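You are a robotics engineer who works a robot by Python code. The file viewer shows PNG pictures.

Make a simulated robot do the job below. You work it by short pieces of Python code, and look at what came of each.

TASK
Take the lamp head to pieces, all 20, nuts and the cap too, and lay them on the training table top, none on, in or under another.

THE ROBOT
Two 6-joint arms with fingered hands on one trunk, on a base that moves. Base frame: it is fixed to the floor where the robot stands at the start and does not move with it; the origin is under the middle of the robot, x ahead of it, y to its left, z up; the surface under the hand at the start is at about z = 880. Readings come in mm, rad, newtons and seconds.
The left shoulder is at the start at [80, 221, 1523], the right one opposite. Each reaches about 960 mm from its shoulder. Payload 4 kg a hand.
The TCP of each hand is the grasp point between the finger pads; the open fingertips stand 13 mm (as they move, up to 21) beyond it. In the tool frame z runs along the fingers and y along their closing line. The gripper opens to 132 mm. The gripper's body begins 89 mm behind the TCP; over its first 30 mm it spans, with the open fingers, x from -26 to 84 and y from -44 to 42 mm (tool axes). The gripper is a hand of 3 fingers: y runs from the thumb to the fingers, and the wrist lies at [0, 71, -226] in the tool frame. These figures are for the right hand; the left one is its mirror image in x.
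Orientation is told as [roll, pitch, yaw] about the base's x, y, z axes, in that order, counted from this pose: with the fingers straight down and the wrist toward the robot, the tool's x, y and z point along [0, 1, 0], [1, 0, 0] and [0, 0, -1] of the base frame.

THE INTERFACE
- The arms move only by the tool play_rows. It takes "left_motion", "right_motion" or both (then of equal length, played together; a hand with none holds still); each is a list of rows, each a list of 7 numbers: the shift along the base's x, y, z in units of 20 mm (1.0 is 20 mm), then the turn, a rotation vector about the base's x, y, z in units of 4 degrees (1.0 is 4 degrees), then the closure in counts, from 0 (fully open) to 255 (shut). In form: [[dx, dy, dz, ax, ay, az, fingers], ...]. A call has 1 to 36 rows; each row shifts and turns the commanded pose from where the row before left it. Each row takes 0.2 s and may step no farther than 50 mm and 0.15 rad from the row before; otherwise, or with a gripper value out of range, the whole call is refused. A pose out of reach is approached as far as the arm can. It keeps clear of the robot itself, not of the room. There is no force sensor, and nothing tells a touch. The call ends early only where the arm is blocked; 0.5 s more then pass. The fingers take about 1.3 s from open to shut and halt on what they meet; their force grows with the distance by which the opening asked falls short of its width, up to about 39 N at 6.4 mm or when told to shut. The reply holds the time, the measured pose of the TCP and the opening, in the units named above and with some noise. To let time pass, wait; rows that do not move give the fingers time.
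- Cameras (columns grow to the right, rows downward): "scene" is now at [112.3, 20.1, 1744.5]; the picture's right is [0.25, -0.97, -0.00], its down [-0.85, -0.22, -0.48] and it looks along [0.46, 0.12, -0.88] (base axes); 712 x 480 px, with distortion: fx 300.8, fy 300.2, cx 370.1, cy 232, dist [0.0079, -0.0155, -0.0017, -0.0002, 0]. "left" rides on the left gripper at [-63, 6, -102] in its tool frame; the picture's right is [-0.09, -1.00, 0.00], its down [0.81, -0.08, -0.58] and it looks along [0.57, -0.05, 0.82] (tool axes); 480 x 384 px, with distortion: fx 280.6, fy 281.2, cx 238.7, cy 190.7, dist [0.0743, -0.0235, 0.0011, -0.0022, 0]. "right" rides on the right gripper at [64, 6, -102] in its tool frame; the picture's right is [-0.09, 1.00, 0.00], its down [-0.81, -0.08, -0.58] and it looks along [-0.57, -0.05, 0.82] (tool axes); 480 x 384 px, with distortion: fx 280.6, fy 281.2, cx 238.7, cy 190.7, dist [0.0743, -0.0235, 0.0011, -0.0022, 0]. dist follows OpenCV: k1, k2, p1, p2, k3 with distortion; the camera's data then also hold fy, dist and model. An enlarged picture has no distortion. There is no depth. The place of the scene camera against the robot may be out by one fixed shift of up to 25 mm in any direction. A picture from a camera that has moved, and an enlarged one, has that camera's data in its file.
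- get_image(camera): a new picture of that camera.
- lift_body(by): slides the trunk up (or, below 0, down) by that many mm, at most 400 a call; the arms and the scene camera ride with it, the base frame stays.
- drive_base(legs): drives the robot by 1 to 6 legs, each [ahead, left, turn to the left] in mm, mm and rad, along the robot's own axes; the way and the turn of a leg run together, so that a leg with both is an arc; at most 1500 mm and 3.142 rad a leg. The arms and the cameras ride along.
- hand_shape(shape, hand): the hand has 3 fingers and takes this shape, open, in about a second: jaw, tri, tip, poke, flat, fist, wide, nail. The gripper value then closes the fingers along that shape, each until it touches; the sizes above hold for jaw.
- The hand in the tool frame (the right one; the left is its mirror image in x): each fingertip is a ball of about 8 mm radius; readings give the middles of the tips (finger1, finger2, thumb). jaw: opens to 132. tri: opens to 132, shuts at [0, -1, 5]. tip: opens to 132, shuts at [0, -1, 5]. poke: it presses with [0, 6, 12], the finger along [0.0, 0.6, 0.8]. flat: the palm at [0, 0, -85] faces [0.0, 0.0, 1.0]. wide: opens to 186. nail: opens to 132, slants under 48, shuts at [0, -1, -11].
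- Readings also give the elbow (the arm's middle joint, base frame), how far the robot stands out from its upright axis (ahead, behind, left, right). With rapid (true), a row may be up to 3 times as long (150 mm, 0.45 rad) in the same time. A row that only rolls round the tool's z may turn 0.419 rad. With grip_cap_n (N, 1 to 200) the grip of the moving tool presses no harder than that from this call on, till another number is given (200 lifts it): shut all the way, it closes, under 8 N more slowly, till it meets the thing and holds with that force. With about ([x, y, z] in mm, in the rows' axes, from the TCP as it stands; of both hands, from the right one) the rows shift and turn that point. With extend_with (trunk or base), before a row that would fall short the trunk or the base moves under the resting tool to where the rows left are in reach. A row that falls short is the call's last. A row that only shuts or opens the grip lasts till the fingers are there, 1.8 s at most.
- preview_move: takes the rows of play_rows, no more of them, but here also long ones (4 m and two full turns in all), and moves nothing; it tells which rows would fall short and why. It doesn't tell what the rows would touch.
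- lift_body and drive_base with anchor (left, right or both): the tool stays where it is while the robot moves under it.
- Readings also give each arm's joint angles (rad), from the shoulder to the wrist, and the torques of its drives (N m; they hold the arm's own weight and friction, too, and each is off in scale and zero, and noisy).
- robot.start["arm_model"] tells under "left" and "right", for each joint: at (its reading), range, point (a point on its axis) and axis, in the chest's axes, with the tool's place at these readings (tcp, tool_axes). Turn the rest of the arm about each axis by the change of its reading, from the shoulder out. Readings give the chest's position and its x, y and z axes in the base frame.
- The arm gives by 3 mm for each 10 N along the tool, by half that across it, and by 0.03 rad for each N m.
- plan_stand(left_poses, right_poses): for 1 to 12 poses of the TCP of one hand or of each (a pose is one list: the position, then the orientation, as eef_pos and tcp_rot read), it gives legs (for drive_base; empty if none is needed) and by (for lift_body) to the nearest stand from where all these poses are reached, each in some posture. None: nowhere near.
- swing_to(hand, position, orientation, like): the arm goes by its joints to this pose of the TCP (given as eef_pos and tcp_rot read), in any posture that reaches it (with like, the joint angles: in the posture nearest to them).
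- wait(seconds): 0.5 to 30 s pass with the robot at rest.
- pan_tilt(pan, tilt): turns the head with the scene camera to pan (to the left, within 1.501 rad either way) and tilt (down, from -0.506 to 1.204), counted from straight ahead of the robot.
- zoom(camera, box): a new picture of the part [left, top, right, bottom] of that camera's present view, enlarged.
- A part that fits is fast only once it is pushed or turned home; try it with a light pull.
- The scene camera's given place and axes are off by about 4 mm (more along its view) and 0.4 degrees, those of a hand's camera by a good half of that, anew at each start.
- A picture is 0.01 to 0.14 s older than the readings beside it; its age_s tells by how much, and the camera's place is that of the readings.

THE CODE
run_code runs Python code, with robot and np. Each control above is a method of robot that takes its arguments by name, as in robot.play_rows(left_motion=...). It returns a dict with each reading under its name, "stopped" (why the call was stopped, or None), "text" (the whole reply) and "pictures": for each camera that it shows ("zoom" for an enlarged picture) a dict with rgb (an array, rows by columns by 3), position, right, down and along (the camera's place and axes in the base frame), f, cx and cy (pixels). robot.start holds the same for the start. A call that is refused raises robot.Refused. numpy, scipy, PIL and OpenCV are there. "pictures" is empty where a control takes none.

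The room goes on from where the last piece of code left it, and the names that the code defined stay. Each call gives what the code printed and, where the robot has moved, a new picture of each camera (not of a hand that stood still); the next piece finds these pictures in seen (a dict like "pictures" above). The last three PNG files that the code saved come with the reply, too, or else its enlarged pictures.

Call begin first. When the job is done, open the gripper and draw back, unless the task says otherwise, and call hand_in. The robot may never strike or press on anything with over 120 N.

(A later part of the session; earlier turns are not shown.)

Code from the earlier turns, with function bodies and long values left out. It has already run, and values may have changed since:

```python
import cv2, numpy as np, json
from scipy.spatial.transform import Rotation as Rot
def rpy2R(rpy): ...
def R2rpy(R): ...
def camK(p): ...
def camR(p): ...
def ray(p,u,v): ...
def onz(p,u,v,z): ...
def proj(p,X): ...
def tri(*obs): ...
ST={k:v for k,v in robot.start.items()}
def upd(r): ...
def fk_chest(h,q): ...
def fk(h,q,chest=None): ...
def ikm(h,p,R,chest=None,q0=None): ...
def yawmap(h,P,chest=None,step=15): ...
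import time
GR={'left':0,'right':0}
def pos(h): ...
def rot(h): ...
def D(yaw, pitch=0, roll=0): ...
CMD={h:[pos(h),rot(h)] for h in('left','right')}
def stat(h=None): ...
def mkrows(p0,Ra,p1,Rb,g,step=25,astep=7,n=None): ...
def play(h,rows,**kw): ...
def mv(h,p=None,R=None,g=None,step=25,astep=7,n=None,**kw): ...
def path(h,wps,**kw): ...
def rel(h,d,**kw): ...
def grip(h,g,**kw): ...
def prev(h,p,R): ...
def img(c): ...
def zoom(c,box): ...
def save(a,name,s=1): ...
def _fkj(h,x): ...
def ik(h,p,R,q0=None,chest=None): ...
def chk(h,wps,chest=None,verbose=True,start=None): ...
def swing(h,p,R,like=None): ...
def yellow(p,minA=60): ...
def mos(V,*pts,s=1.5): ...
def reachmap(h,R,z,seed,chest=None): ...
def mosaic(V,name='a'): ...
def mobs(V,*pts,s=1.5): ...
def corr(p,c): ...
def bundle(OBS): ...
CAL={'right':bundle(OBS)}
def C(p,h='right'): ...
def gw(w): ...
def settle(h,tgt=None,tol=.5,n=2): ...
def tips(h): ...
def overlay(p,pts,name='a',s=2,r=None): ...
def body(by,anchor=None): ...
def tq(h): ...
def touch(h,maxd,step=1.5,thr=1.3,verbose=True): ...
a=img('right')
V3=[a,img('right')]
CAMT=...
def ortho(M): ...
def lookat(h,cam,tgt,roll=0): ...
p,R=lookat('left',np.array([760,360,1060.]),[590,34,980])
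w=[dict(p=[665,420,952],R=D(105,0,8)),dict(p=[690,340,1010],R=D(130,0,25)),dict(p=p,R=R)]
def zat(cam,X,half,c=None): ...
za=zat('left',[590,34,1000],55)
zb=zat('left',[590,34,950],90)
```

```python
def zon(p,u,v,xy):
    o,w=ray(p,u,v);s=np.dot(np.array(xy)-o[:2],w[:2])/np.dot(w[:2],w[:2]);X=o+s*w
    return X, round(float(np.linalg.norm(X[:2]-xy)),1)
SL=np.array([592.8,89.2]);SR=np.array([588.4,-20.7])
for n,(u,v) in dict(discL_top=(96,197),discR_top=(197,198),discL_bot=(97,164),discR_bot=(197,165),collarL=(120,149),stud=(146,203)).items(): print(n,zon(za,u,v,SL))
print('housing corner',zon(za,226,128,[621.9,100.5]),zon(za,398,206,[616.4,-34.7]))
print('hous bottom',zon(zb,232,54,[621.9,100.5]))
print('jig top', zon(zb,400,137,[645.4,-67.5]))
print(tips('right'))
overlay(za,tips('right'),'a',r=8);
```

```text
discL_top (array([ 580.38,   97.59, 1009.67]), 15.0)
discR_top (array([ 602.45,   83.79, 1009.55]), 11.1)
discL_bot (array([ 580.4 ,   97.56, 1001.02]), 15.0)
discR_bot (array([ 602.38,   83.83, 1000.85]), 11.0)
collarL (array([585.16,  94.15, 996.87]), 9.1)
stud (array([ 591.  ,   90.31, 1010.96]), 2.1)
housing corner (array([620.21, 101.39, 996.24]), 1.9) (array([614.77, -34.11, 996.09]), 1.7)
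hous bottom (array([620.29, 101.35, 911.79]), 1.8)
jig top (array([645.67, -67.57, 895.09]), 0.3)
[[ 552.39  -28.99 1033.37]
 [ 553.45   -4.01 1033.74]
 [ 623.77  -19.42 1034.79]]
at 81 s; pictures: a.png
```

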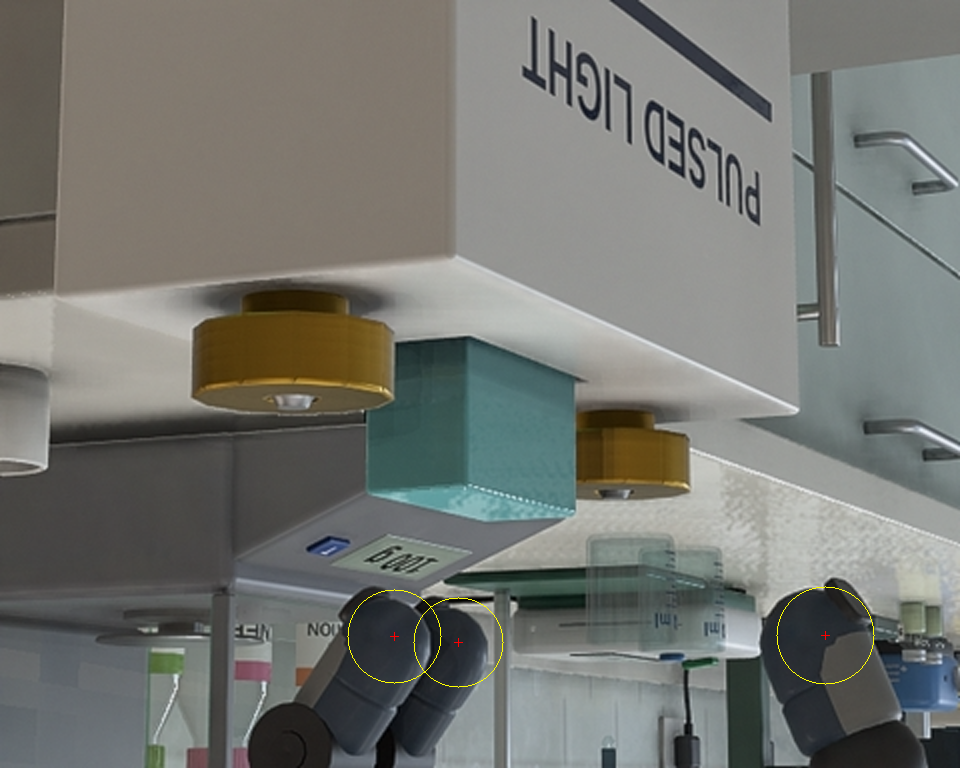

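```python
CAL['right'][:3]+=ortho(CAMT['right'][1]).T@np.array([0,0,-4.3])
rel('right',[0,0,40])
def shape(h,s):
    r=upd(robot.hand_shape(shape=s,hand=h));GR[h]=0;return r
Z=[]
for s in ('tri','tip','nail','jaw'):
    shape('right',s)
    for w in (60,40,26,12,0):
        grip('right',gw(w));upd(robot.wait(seconds=.6));print(s,w,ST['right_width'],ST['right_fingertips'])
        if w==26: Z.append(zat('left',pos('right')+[0,0,20],60))
mosaic([dict(rgb=z['rgb'][::-1,::-1]) for z in Z])
```

```text
tri 60 59.7 [[12.4, 36.6, 4.6], [-11.7, 37.0, 4.1], [0.1, -38.5, 4.4]]
tri 40 40.2 [[12.0, 28.4, 5.7], [-11.6, 28.2, 5.2], [-0.2, -28.2, 4.0]]
tri 26 26.0 [[12.1, 19.7, 5.0], [-12.5, 20.1, 4.2], [0.3, -23.0, 4.4]]
tri 12 12.9 [[12.4, 14.0, 5.3], [-12.9, 14.3, 5.3], [0.2, -14.4, 3.3]]
tri 0 0.0 [[12.3, 1.7, 3.9], [-11.3, 2.0, 4.1], [0.0, -1.5, 1.1]]
tip 60 59.6 [[12.4, 38.0, 4.5], [-12.1, 38.1, 4.8], [0.4, -39.5, 4.8]]
tip 40 39.4 [[11.7, 27.7, 6.3], [-12.1, 26.9, 4.4], [-0.1, -28.6, 4.1]]
tip 26 26.1 [[12.4, 21.7, 5.4], [-11.8, 20.6, 4.7], [-0.7, -22.7, 3.8]]
tip 12 12.0 [[12.5, 14.0, 4.1], [-12.7, 14.3, 5.3], [-0.1, -15.3, 3.7]]
tip 0 0.0 [[11.5, 2.0, 4.0], [-12.4, 2.5, 3.1], [-0.3, -1.8, 1.7]]
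nail 60 60.6 [[11.2, 38.4, -2.6], [-11.6, 38.7, -3.0], [-0.3, -38.5, -4.3]]
nail 40 39.5 [[11.9, 27.3, -11.3], [-11.8, 28.1, -11.2], [-0.2, -27.1, -11.9]]
nail 26 26.1 [[12.4, 19.3, -11.0], [-11.5, 21.4, -10.8], [0.4, -21.8, -11.5]]
nail 12 12.1 [[11.5, 13.3, -10.9], [-12.4, 14.2, -10.8], [0.2, -14.7, -12.2]]
nail 0 0.0 [[12.0, 3.6, -12.2], [-11.7, 3.3, -12.2], [-0.7, -2.9, -13.8]]
jaw 60 59.5 [[12.2, 38.6, 4.9], [-11.5, 38.3, 5.3], [-0.5, -38.6, 4.1]]
jaw 40 40.7 [[11.7, 26.8, 5.1], [-11.8, 26.6, 5.1], [-0.8, -28.4, 3.5]]
jaw 26 25.1 [[12.0, 21.0, 4.2], [-12.2, 21.0, 4.9], [-0.1, -21.7, 3.6]]
jaw 12 12.6 [[12.0, 13.9, 4.9], [-12.1, 13.8, 4.9], [0.8, -15.8, 4.2]]
jaw 0 0.0 [[12.5, 1.9, 3.6], [-12.4, 1.3, 3.9], [-0.4, -1.8, 1.9]]
at 126 s; pictures: scene, right, a.png
```

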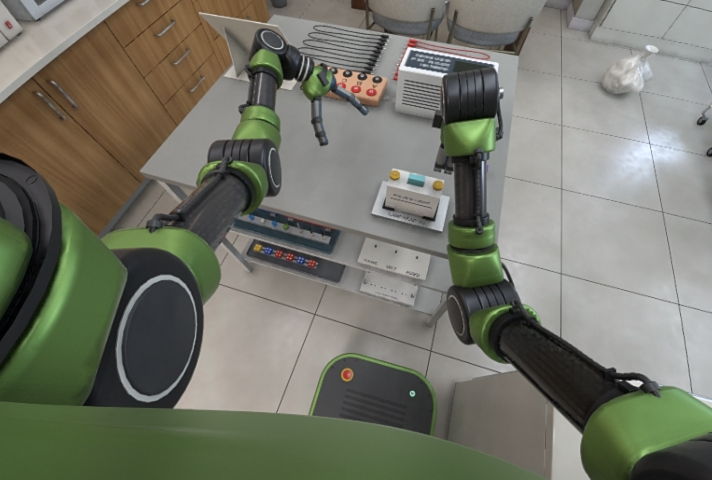

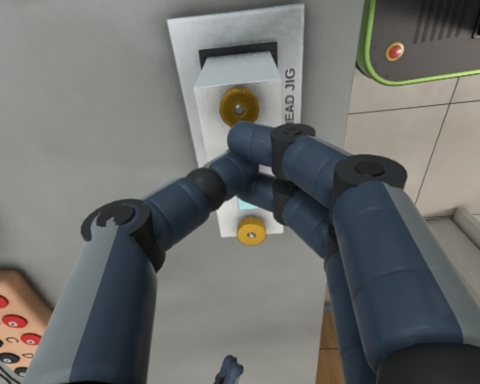

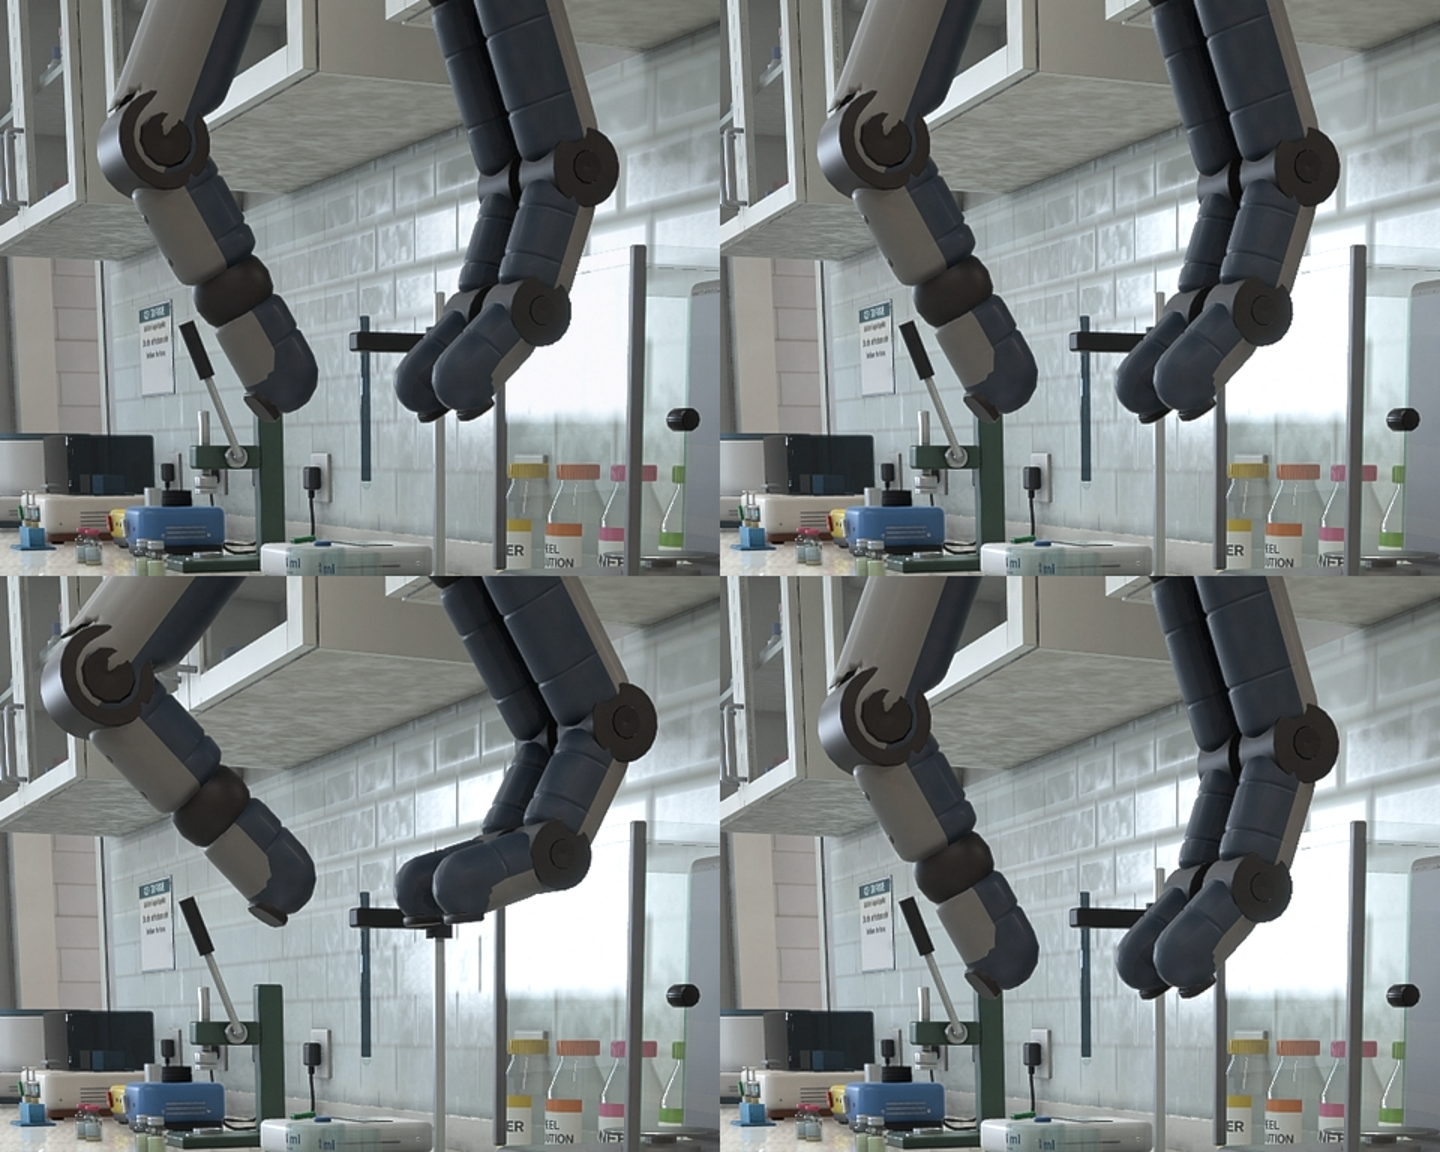

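```python
def goto(h,p,R=None,tol=.7,n=4,**kw):
    p=np.array(p,float);mv(h,p,R,**kw)
    for i in range(n):
        e=p-pos(h)
        if np.linalg.norm(e)<tol:break
        rel(h,np.clip(e*.8,-3,3),n=1)
    return p-pos(h)
def nutp(S,yaw,z): return np.r_[S-1.9*D(yaw)[:2,1],z]
def flip(z): return dict(rgb=z['rgb'][::-1,::-1])
def side(X,half=45): return flip(zat('left',X,half))
def two(a,b,name='a',s=1.5): save(np.hstack([a['rgb'],b['rgb']]),name,s)
grip('right',gw(32))
mv('right',nutp(SR,145,1035),D(145));print(goto('right',nutp(SR,145,1024),step=8))
a=side([*SR,1008]);c=img('right')
print(goto('right',nutp(SR,145,1012.3),step=4));stat('right')
b=side([*SR,1008]);d=img('right');mosaic([a,c,b,d])
```

```text
[0.36 0.91 1.3 ]
[0.36 0.01 0.3 ]
right [ 589.6  -21.8 1012. ] [  0.1   0.1 145. ] w 30.5 q [-0.49  0.47  0.    1.7  -0.62 -1.76 -2.29] cmd-err [-0.5  1.2 -1.1] t 133.5
at 133 s; pictures: scene, right, a.png
```

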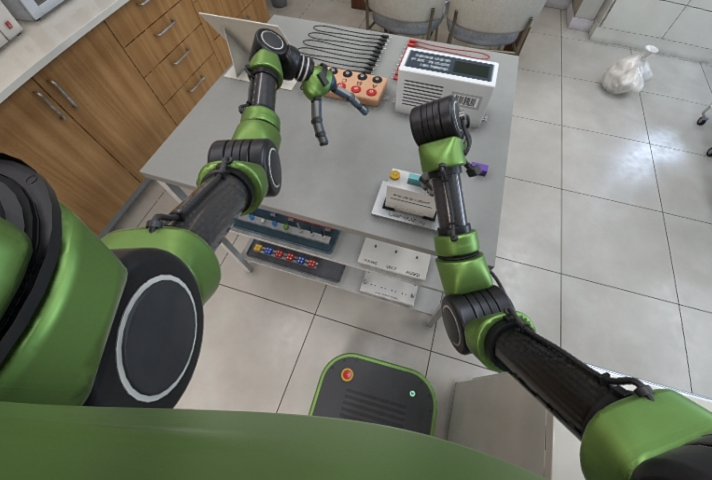

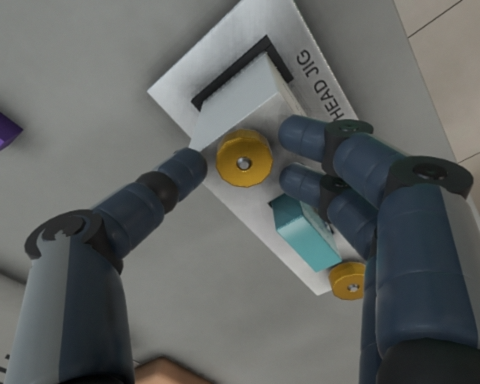

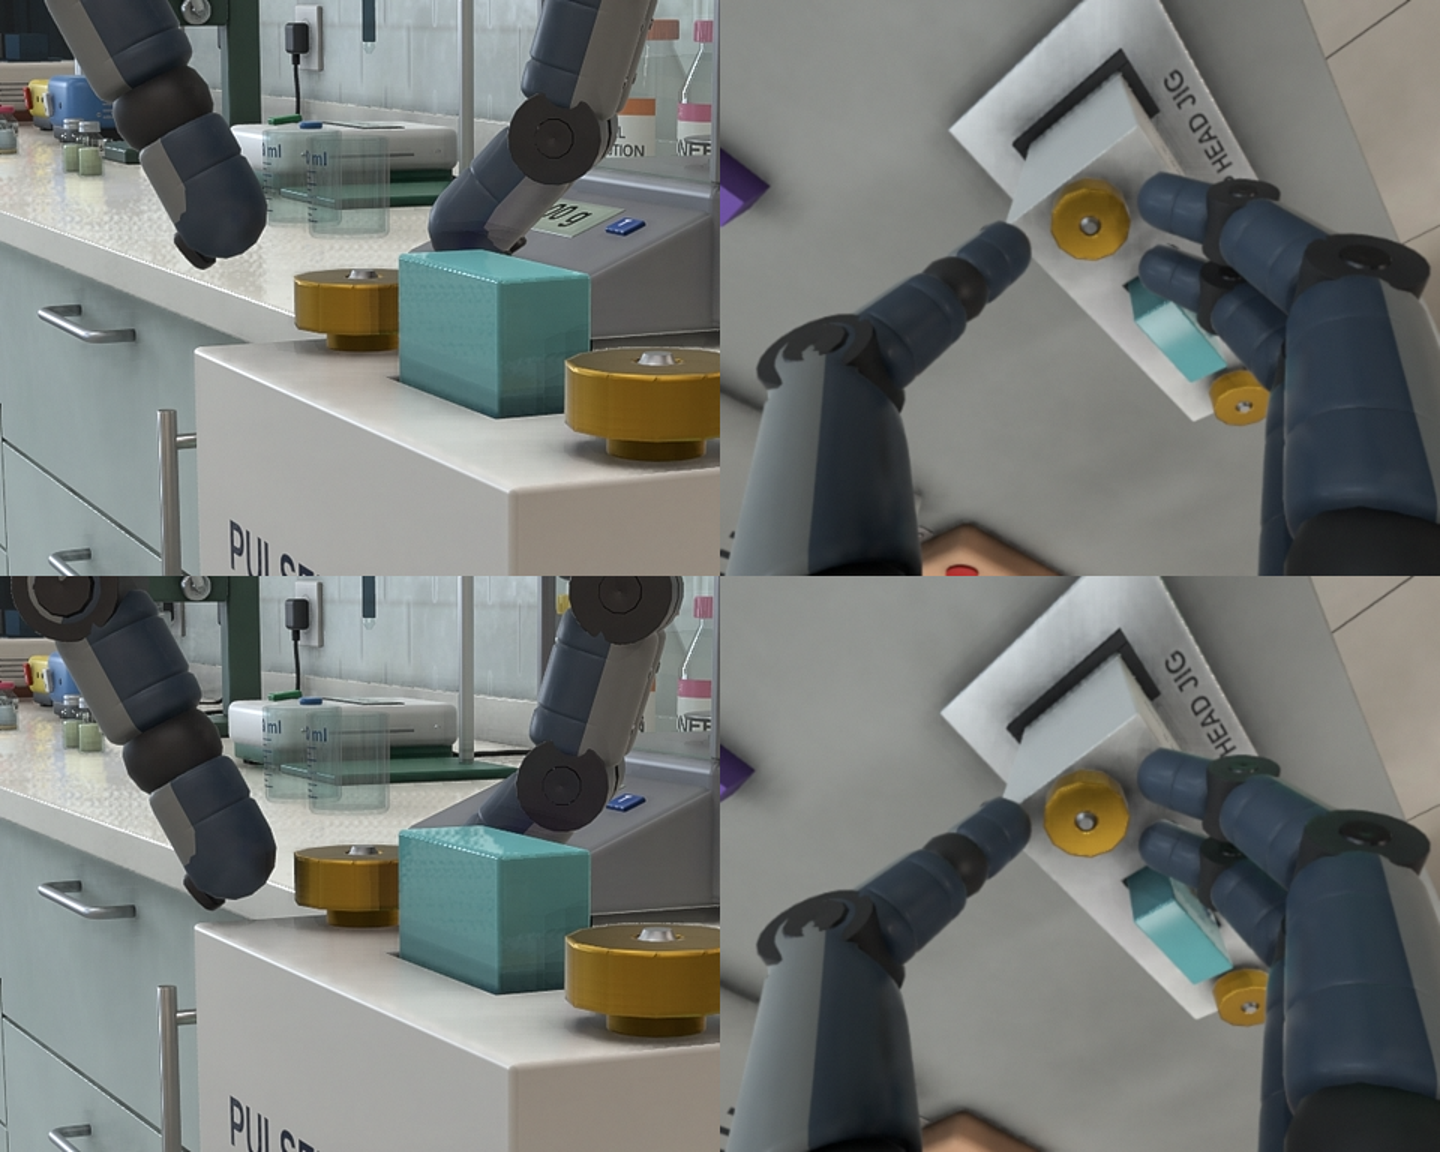

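```python
print('stud from pic',onz(C(d),244,163.3,1011))
print(goto('right',nutp(SR,145,1011.2),tol=.5))
grip('right',255,grip_cap_n=25);upd(robot.wait(seconds=.5));stat('right');print(ST['right_fingertips'],tq('right'))
a=side([*SR,1008]);c=img('right')
def turn(h,S,y0,y1,dz=0,astep=5):
    n=int(np.ceil(abs(y1-y0)/astep));p0=CMD[h][0].copy();off=p0-nutp(S,y0,p0[2])
    return path(h,[dict(p=nutp(S,y0+(y1-y0)*i/n,p0[2]+dz*i/n)+off,R=D(y0+(y1-y0)*i/n),n=1) for i in range(1,n+1)])
turn('right',SR,145,185,astep=4);stat('right');print(ST['right_fingertips'],tq('right'))
b=side([*SR,1008]);d=img('right');mosaic([a,c,b,d])
```

```text
stud from pic [ 587.76  -21.92 1011.  ]
[-0.24  0.81  0.3 ]
right [ 590.6  -21.  1012. ] [  0.1  -0.2 145.2] w 16.0 q [-0.49  0.47  0.    1.7  -0.62 -1.76 -2.29] cmd-err [-1.1  2.3  0.1] t 137.6
[[11.8, 16.6, 5.7], [-11.4, 14.9, 5.4], [-0.3, -15.6, 3.0]] [ 0.14 21.98 -2.66  7.01 -0.25  0.66  0.02]
right [ 591.1  -20.7 1009.8] [   0.1   -0.3 -175.2] w 16.0 q [-0.41  0.4   0.    1.81 -0.21 -1.54 -2.88] cmd-err [-1.   1.3 -2.1] t 140.6
[[11.8, 16.6, 5.7], [-11.6, 14.1, 5.0], [-0.3, -15.6, 3.0]] [ 0.78 22.9  -2.55  7.41 -0.37  1.17 -0.17]
at 141 s; pictures: scene, right, a.png
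```

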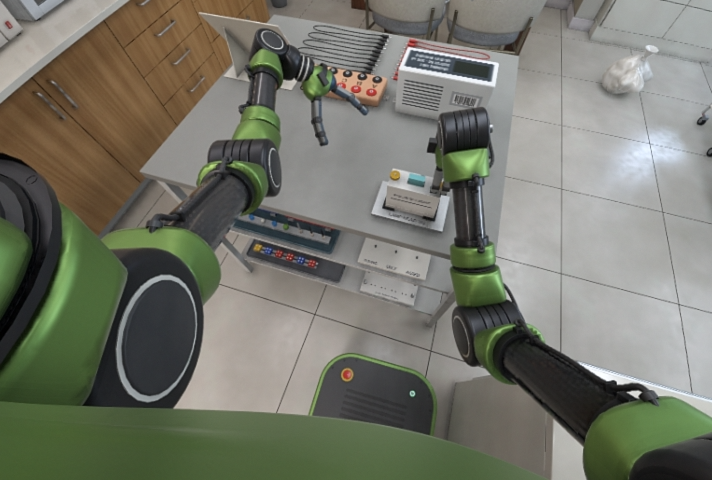

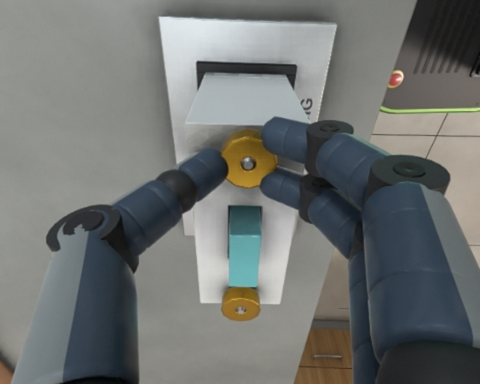

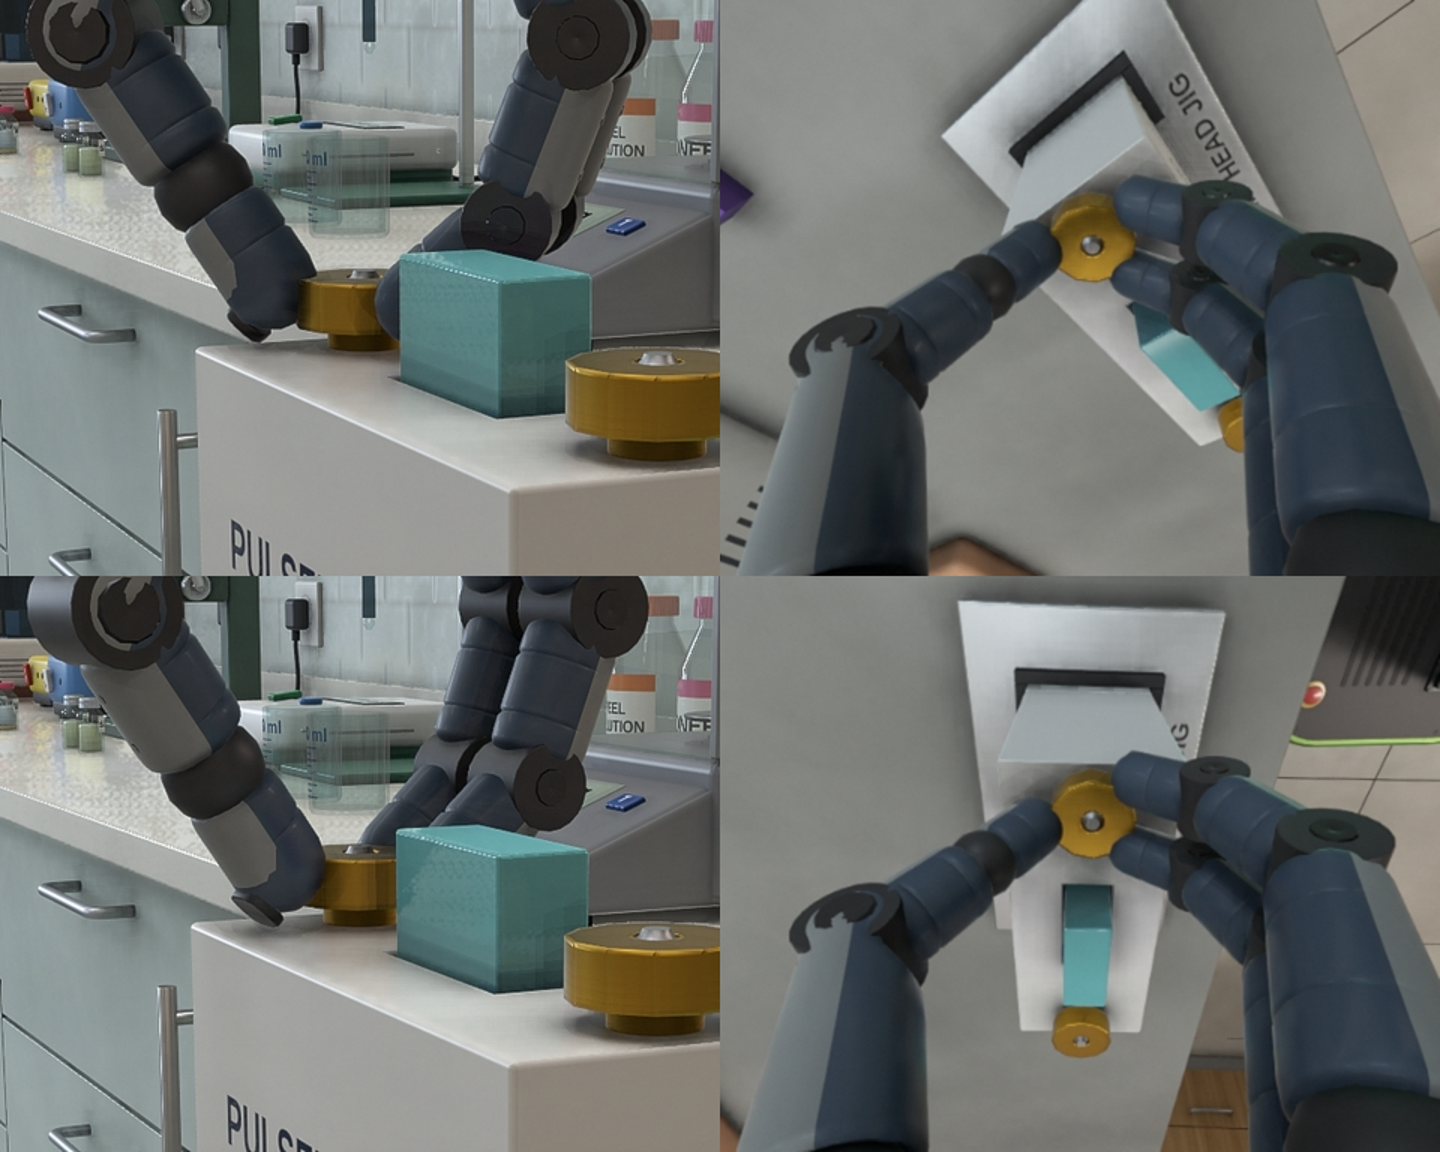

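```python
TURNED={'R':40,'L':0}
SR=np.array([588.3,-21.3])
def stroke(k,S,z,y0=143,y1=187,f=22,dz=0.8):
    h='right'
    grip(h,gw(33))
    ycur=np.degrees(R2rpy(CMD[h][1])[2])%360
    n=int(np.ceil(abs(ycur-y0)/7)) or 1
    path(h,[dict(p=nutp(S,ycur+(y0-ycur)*i/n,z+1.5),R=D(ycur+(y0-ycur)*i/n),n=1) for i in range(1,n+1)])
    e=goto(h,nutp(S,y0,z),tol=.8,n=2)
    grip(h,255,grip_cap_n=f);w=ST[h+'_width'];e1=pos(h)-nutp(S,y0,z)
    n=int(np.ceil((y1-y0)/4.5));off=CMD[h][0]-nutp(S,y0,z)
    path(h,[dict(p=nutp(S,y0+(y1-y0)*i/n,z+dz*i/n)+off*(1-i/n),R=D(y0+(y1-y0)*i/n),n=1) for i in range(1,n+1)])
    TURNED[k]+=y1-y0
    print(TURNED[k],'e0',e,'grip',e1,'w',w,ST[h+'_width'],'end',pos(h)-nutp(S,y1,z),'tq',tq(h)[[0,1,3,6]])
Z=[]
for i in range(4):
    stroke('R',SR,1011.5)
    if i%2: Z+=[side([*SR,1008],40),img('right')]
mosaic(Z)
```

```text
84 e0 [-0.08  0.96  0.8 ] grip [ 0.18 -1.76 -1.9 ] w 18.0 16.9 end [-0.59 -0.63 -0.4 ] tq [-1.13 20.7   7.39  0.12]
128 e0 [-0.78 -0.74  0.2 ] grip [ 0.58  0.94 -0.6 ] w 17.8 17.3 end [-0.79  1.27 -0.1 ] tq [ 0.46 18.79  6.32 -0.1 ]
172 e0 [-1.18  0.86  0.5 ] grip [ 0.98 -0.46 -0.7 ] w 17.2 16.7 end [-0.19  0.97 -0.4 ] tq [-0.67 20.48  7.31  0.01]
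216 e0 [1.02 0.46 0.5 ] grip [-0.62 -0.66 -0.7 ] w 15.8 16.6 end [ 1.01 -0.83 -0.3 ] tq [-0.52 18.69  6.49  0.02]
at 177 s; pictures: scene, a.png
```

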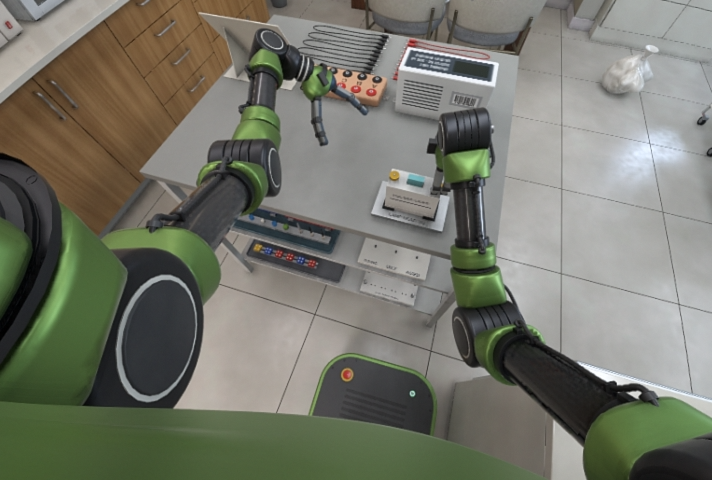

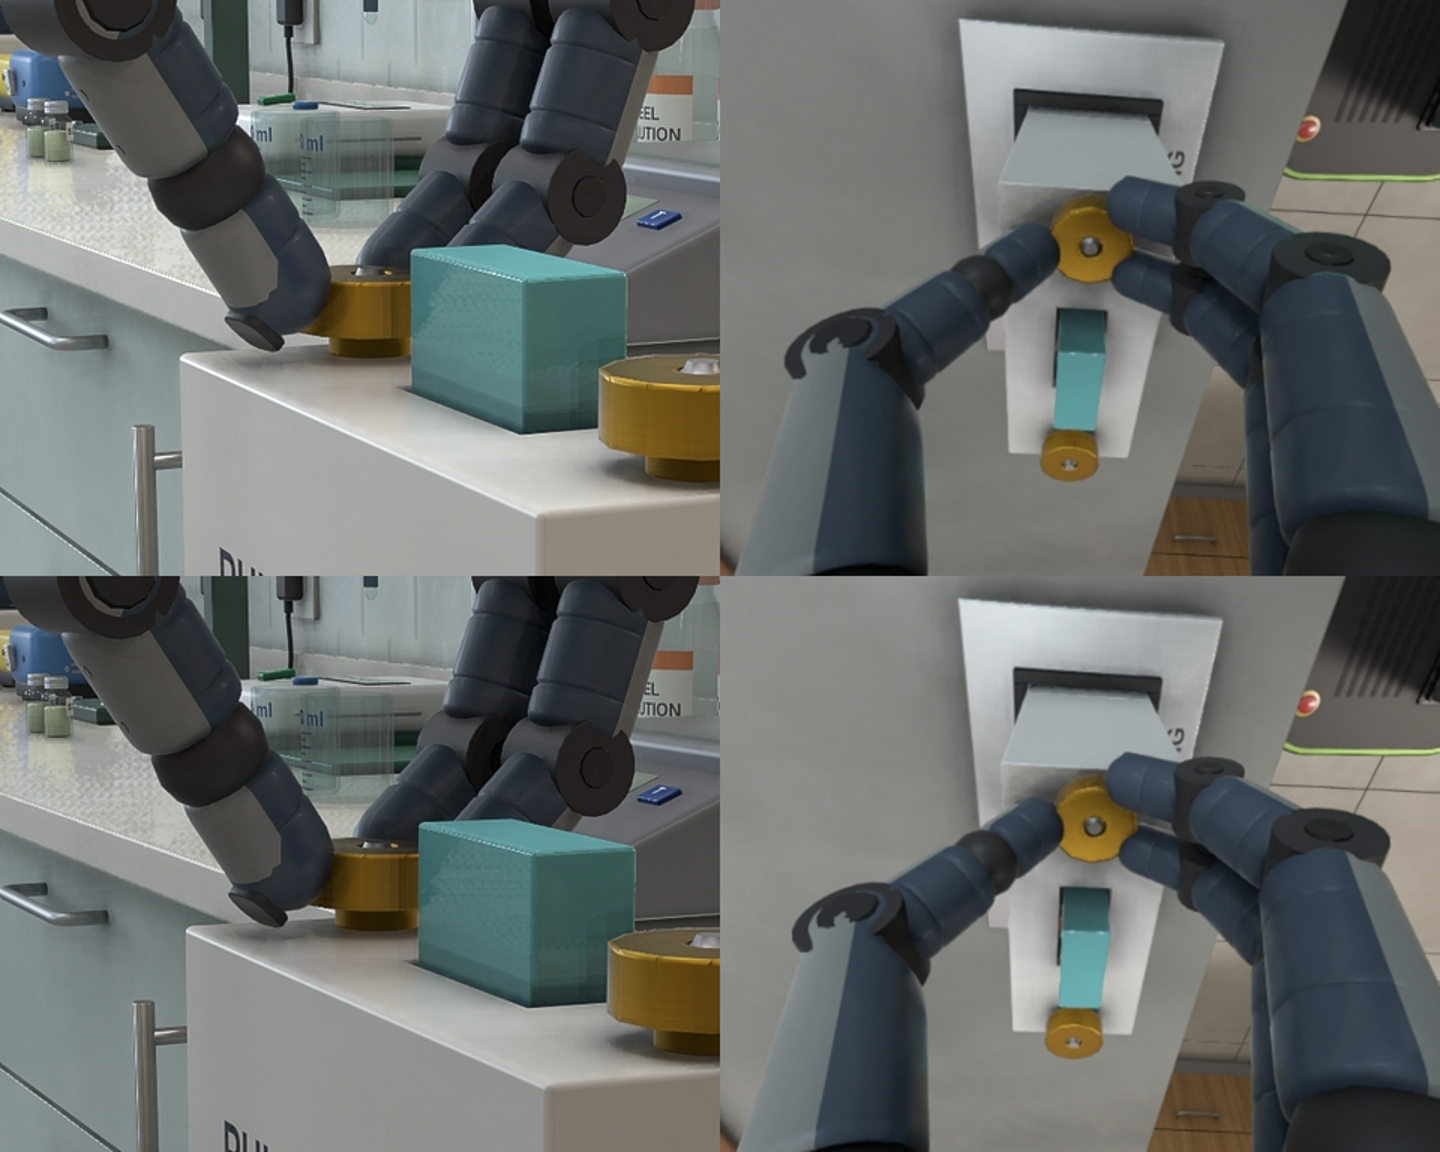

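```python
def goto(h,p,R=None,tol=.7,n=3,**kw):
    p=np.array(p,float);mv(h,p,R,**kw);upd(robot.wait(seconds=.5))
    for i in range(n):
        e=p-pos(h)
        if np.linalg.norm(e)<tol:break
        rel(h,np.clip(e*.7,-3,3),n=1);upd(robot.wait(seconds=.5))
    return p-pos(h)
Z=[]
t=time.time()
for i in range(4):
    stroke('R',SR,1011.8)
    Z+=[side([*SR,1008],40)]
mosaic(Z); print(time.time()-t)
```

```text
260 e0 [0.22 0.06 0.3 ] grip [-0.22 -0.46 -0.9 ] w 17.9 17.0 end [-1.99  0.47  0.3 ] tq [ 0.47 17.83  6.35 -0.15]
304 e0 [ 0.32 -0.14 -0.4 ] grip [-0.42  0.24  0.  ] w 18.8 18.4 end [-0.59  0.07 -0.9 ] tq [ 0.1  20.71  7.43 -0.05]
348 e0 [ 0.92 -0.54 -0.3 ] grip [-0.22 -0.66 -1.9 ] w 16.2 16.6 end [-0.99  0.27 -0.7 ] tq [ 0.81 18.33  6.36 -0.23]
392 e0 [-0.28  0.16 -0.6 ] grip [ 0.38 -0.16  0.2 ] w 19.2 18.4 end [ 0.01  0.07 -0.1 ] tq [-0.8  19.3   5.5   0.09]
104.71496558189392
at 218 s; pictures: scene, a.png
```

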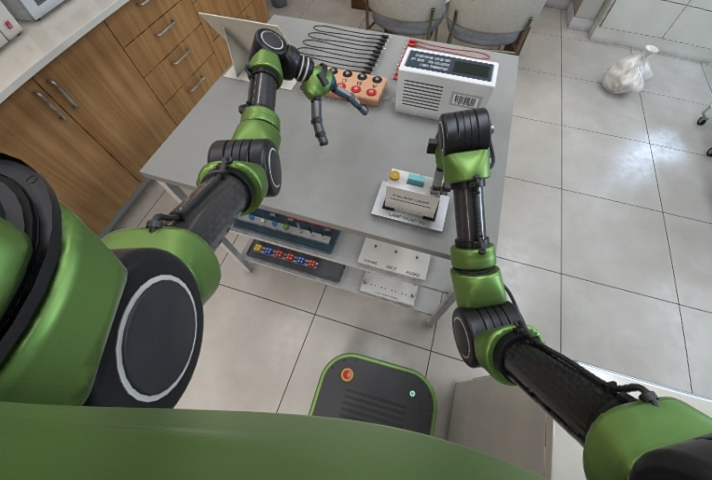

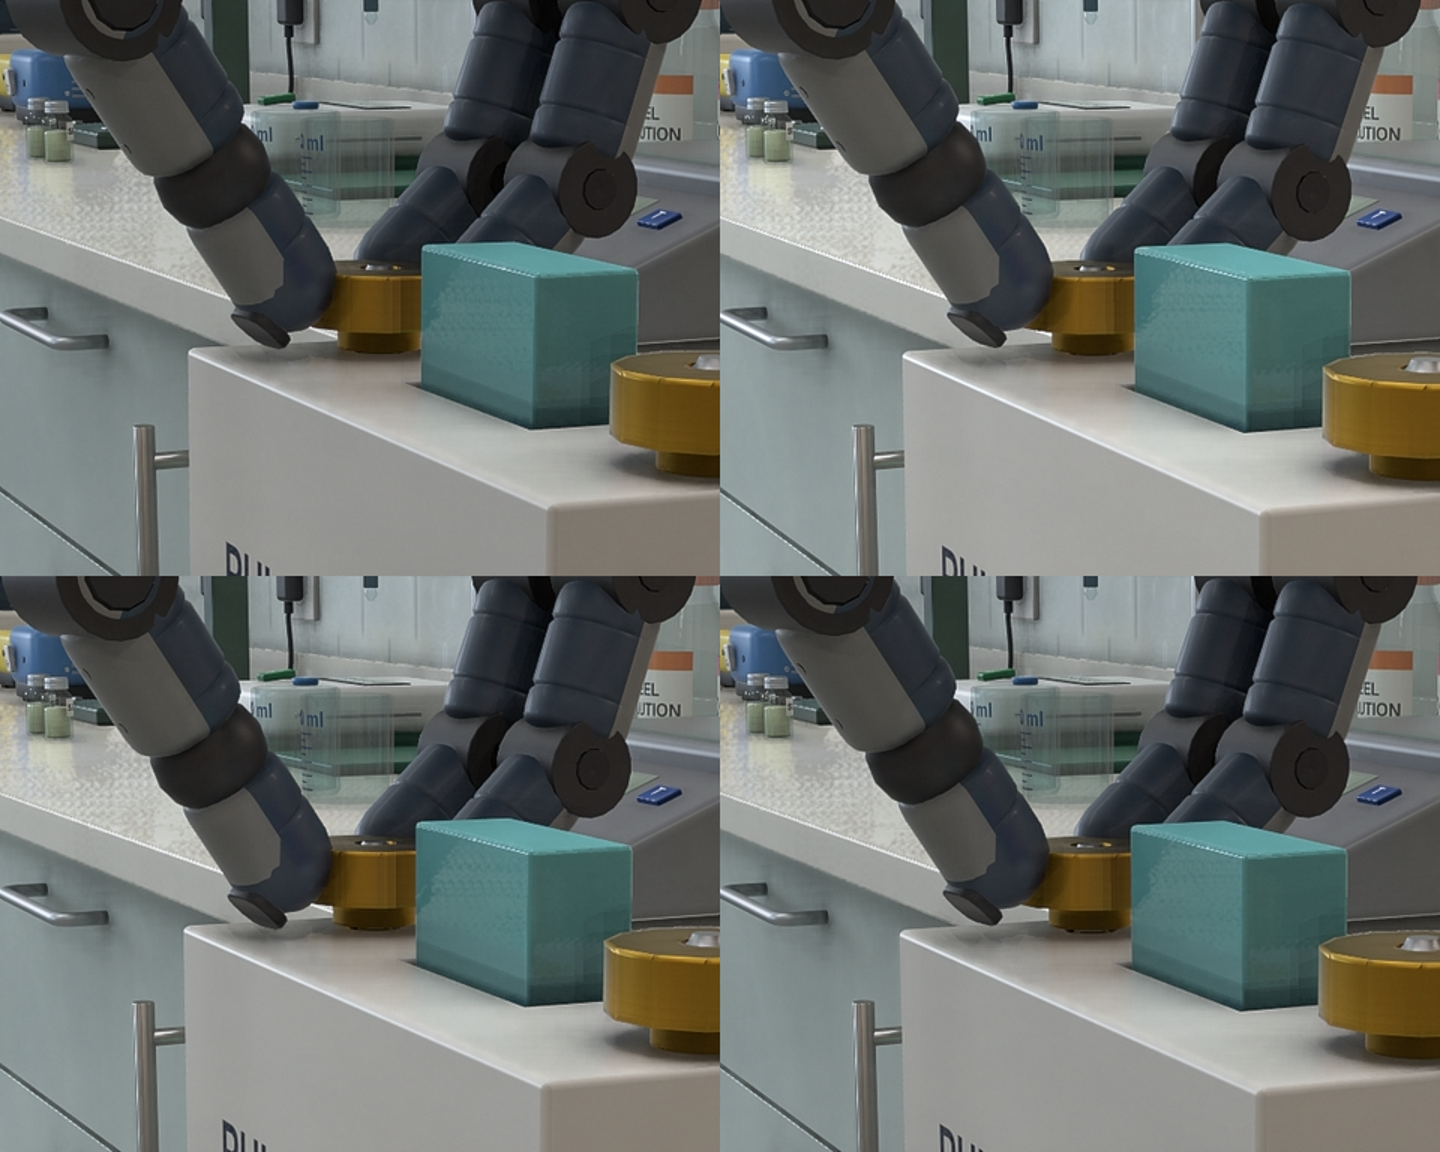

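```python
def pulltest(S,d=3):
    a=side([*S,1008],40)
    grip('right',255,grip_cap_n=8);t0=tq('right')[1]
    rel('right',[0,0,d],step=1);upd(robot.wait(seconds=.5));print('pull',pos('right'),t0,tq('right')[1],ST['right_width'])
    b=side([*S,1008],40)
    return a,b
a,b=pulltest(SR);two(a,b)
```

```text
pull [ 590.3  -19.8 1013.5] 18.56 21.73 17.7
at 221 s; pictures: scene, a.png
```

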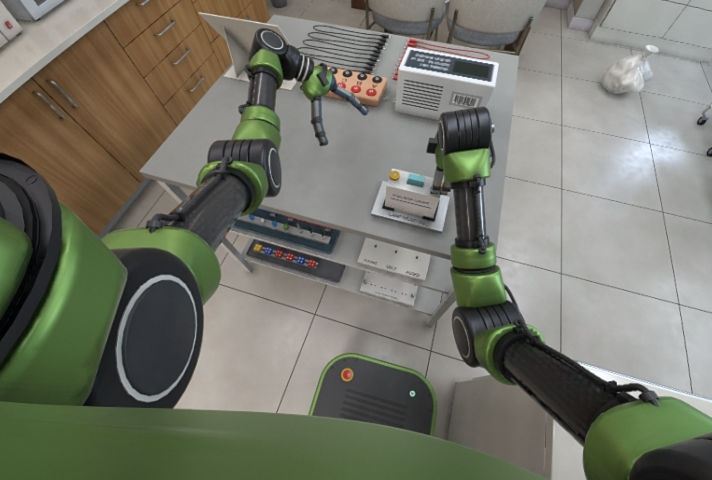

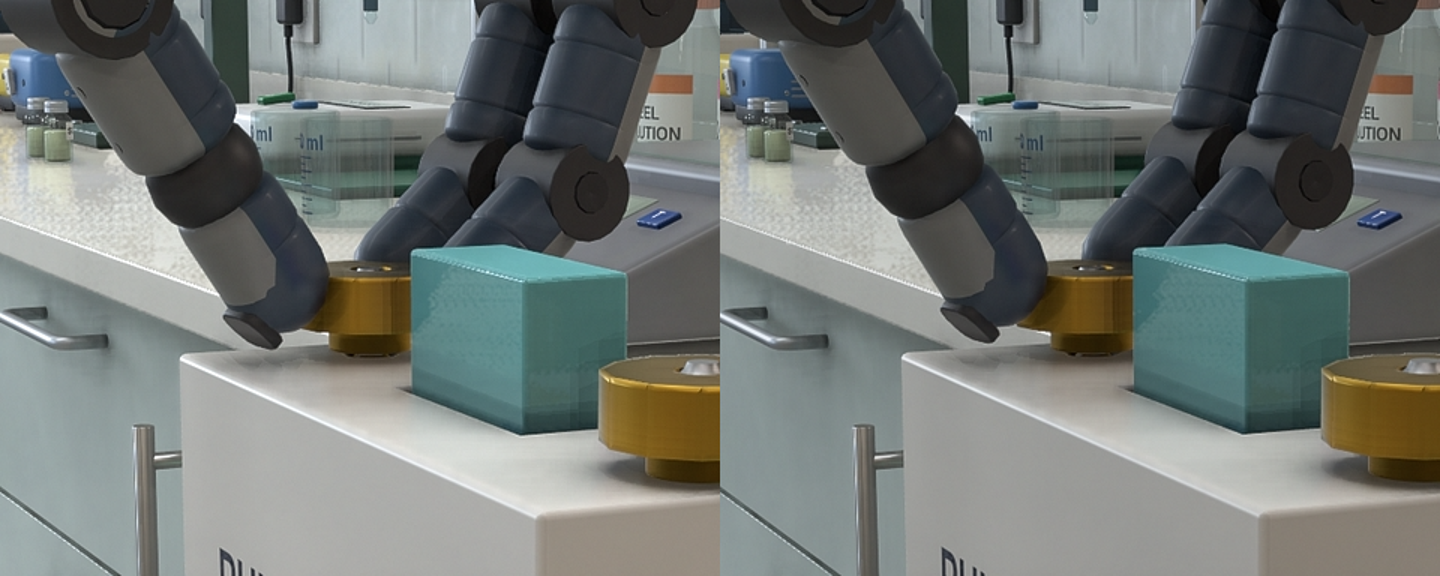

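```python
def nutrise(S,zguess=1008):
    p=zat('left',[*S,1008],40);hsv=cv2.cvtColor(p['rgb'],cv2.COLOR_RGB2HSV)
    m=((hsv[...,0]>10)&(hsv[...,0]<30)&(hsv[...,1]>150)&(hsv[...,2]>30))
    u0,v0=proj(p,[*S,1003])[0];u0=int(round(u0))-8
    v0=int(round(v0));lo=max(0,v0-70)
    sub=m[lo:v0+110,u0-6:u0+7];vs=np.where(sub.mean(1)>.5)[0]
    if len(vs)==0: return None,p
    return round(float(zon(p,u0,vs.min()+lo,S)[0][2]),2),p
print(nutrise(SR)[0])
Z=[]
for i in range(8):
    stroke('R',SR,1012.2);zz,p=nutrise(SR);print('   bottom',zz)
    if i%4==3:
        a,b=pulltest(SR);Z+=[a,b];z2=nutrise(SR)[0];print('   pulled',z2)
        if z2-zz>1.2: break
mosaic(Z)
```

```text
996.66
436 e0 [-1.18 -0.84  0.9 ] grip [ 1.48  0.64 -1.7 ] w 17.6 16.6 end [ 0.01  0.47 -0.4 ] tq [ 0.68 20.14  7.36 -0.21]
   bottom 996.23
480 e0 [-0.48 -1.34  1.1 ] grip [ 0.28  0.54 -0.5 ] w 17.3 17.4 end [-0.19  1.77 -0.4 ] tq [ 1.43 18.43  6.46 -0.23]
   bottom 997.11
524 e0 [-1.28 -1.34 -0.5 ] grip [1.48 0.94 0.  ] w 18.1 18.3 end [-0.79  1.87  1.3 ] tq [ 0.66 18.6   6.45 -0.17]
   bottom 997.02
568 e0 [-0.18  0.56 -0.4 ] grip [ 0.68  0.44 -0.8 ] w 19.2 19.2 end [-1.39  0.57 -0.4 ] tq [ 0.72 20.33  7.42 -0.25]
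   bottom 997.09
pull [ 590.   -19.4 1013.9] 20.13 23.83 19.6
   pulled 997.34
612 e0 [-0.58 -0.04  0.2 ] grip [ 0.48  0.84 -1.5 ] w 17.3 17.3 end [-0.29  1.17 -0.8 ] tq [ 1.33 20.04  7.32 -0.22]
   bottom 996.87
656 e0 [ 0.82 -1.54  0.3 ] grip [-0.42  1.24 -1.  ] w 19.2 18.0 end [-1.09  0.27 -0.5 ] tq [ 1.66 20.11  7.31 -0.37]
   bottom 996.83
700 e0 [0.22 0.26 0.6 ] grip [-0.22 -0.16 -0.8 ] w 16.7 16.7 end [-0.39 -0.43 -0.6 ] tq [ 1.02 20.87  6.89 -0.24]
   bottom 997.04
744 e0 [ 0.32 -1.14 -0.1 ] grip [-0.42 -0.26 -0.9 ] w 16.4 15.1 end [-1.79  1.27  0.9 ] tq [ 0.73 20.28  7.36 -0.14]
   bottom 997.15
pull [ 590.2  -21.4 1013.5] 21.14 23.06 14.6
   pulled 997.08
at 303 s; pictures: scene, right, a.png
```

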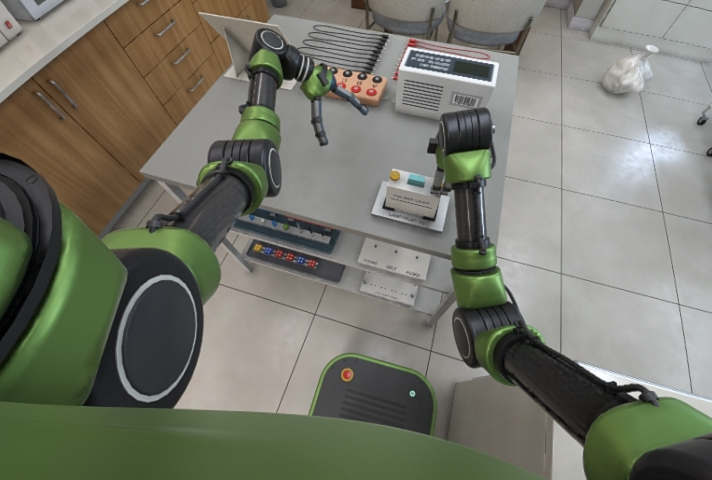

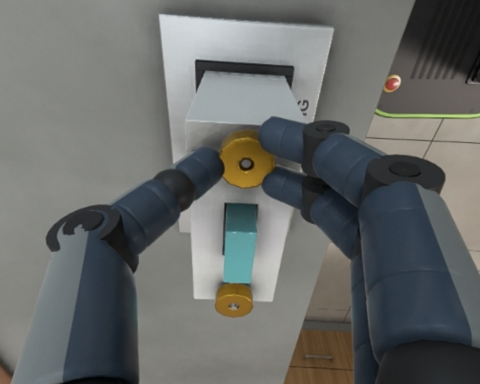

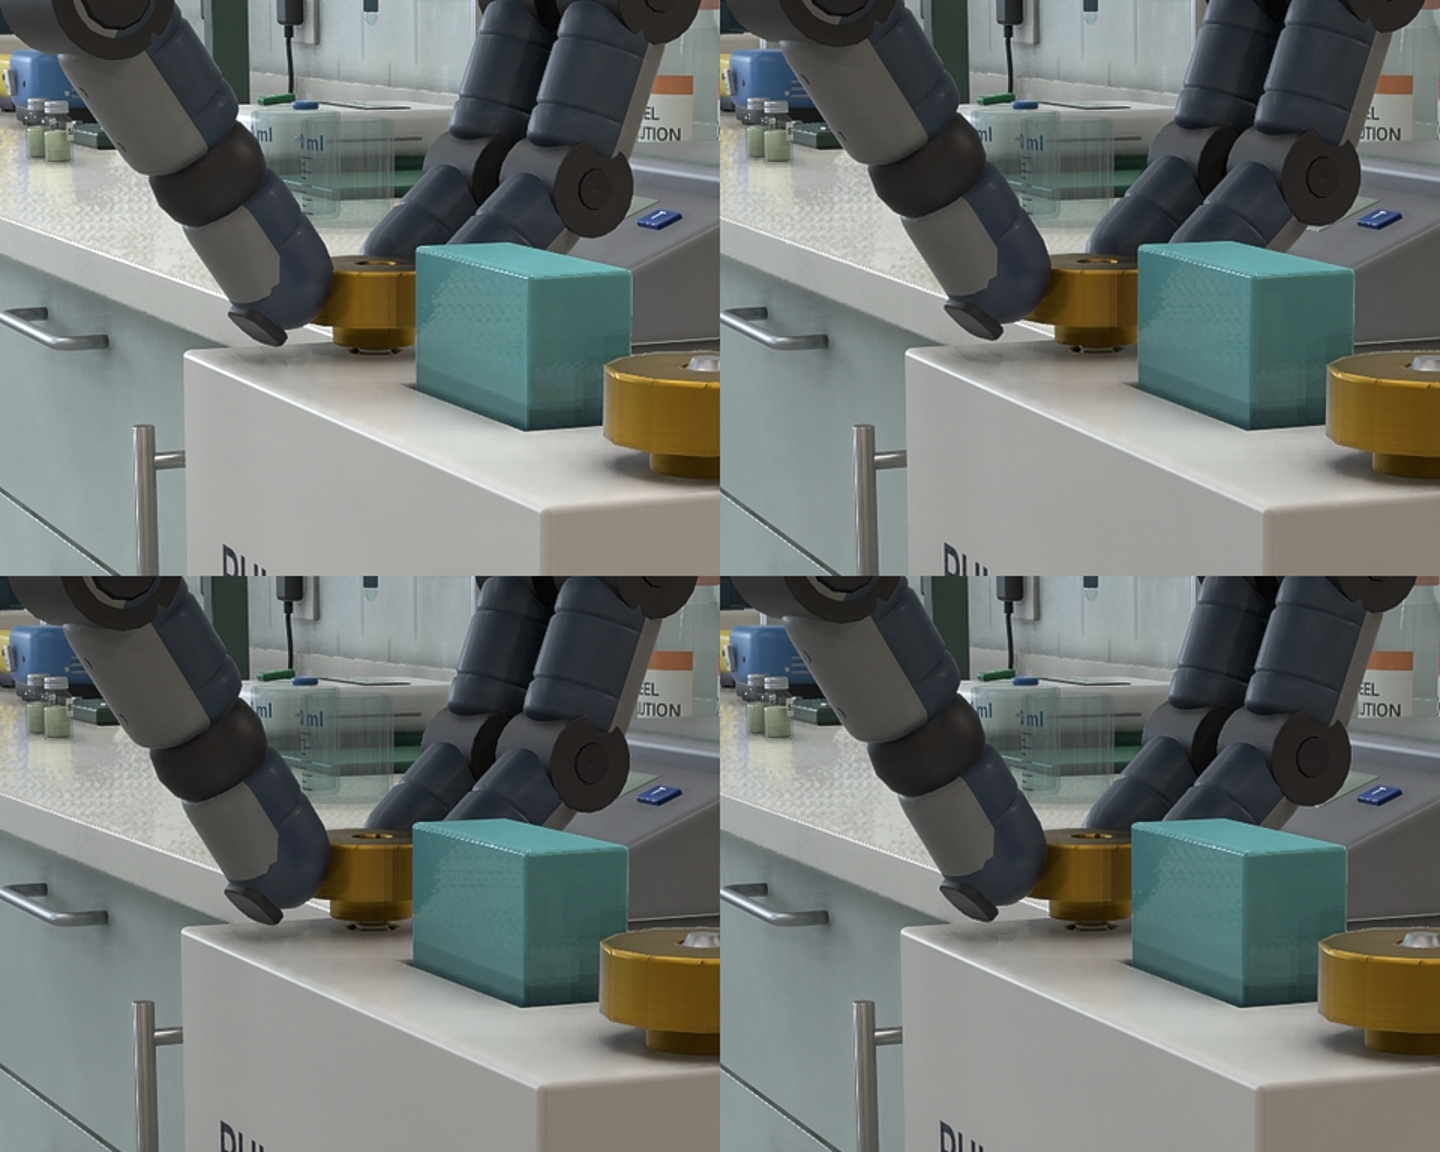

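```python
def batch(k,S,n,every=4):
    Z=[]
    for i in range(n):
        stroke(k,S,1011.0+TURNED[k]/360*1.0)
        if i%every==every-1:
            zz=nutrise(S)[0];a,b=pulltest(S);Z+=[a,b];z2=nutrise(S)[0];print('   pulled',zz,z2)
            if z2-zz>1.2: print('FREE');break
    mosaic(Z[-4:])
batch('R',SR,8)
```

```text
788 e0 [ 0.72 -0.74  1.27] grip [-0.32  0.64 -1.67] w 16.2 15.2 end [-1.39  0.47  0.33] tq [ 1.31 23.67  7.89 -0.27]
832 e0 [ 0.12 -0.14 -0.11] grip [-0.22 -1.26 -1.19] w 17.9 16.6 end [-0.99 -0.13 -1.49] tq [ 0.35 18.65  6.55 -0.17]
876 e0 [ 0.52  0.66 -0.79] grip [-0.32 -0.76  0.29] w 16.6 16.9 end [-1.19 -1.23  0.69] tq [ 0.49 19.23  6.18 -0.2 ]
920 e0 [ 0.32  0.16 -0.27] grip [-0.22 -0.16 -0.33] w 18.1 17.5 end [-1.19 -0.63 -0.43] tq [ 0.3  20.81  6.54 -0.17]
pull [ 589.6  -21.3 1013.9] 20.94 21.32 17.2
   pulled 997.84 997.83
964 e0 [-0.18 -0.74  0.56] grip [-0.62 -0.06 -1.66] w 18.0 16.9 end [-0.19  0.67 -0.46] tq [ 0.18 21.07  6.93 -0.25]
1008 e0 [ 0.42 -0.04  0.38] grip [ 0.18 -0.96 -0.38] w 17.7 17.8 end [-0.09  0.57 -0.48] tq [ 0.04 19.09  6.74 -0.22]
1052 e0 [-0.78 -1.24 -2.8 ] grip [0.78 1.14 2.1 ] w 15.6 16.3 end [-0.09  0.77 -0.7 ] tq [ 0.37 17.52  5.66 -0.11]
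1096 e0 [-0.28 -1.64  1.12] grip [ 1.28 -0.36 -0.92] w 15.6 15.7 end [ 0.21  1.27 -1.12] tq [ 0.31 20.52  7.54 -0.17]
pull [ 589.1  -20.5 1015. ] 21.0 24.71 14.0
   pulled 998.55 999.26
at 390 s; pictures: scene, a.png
```

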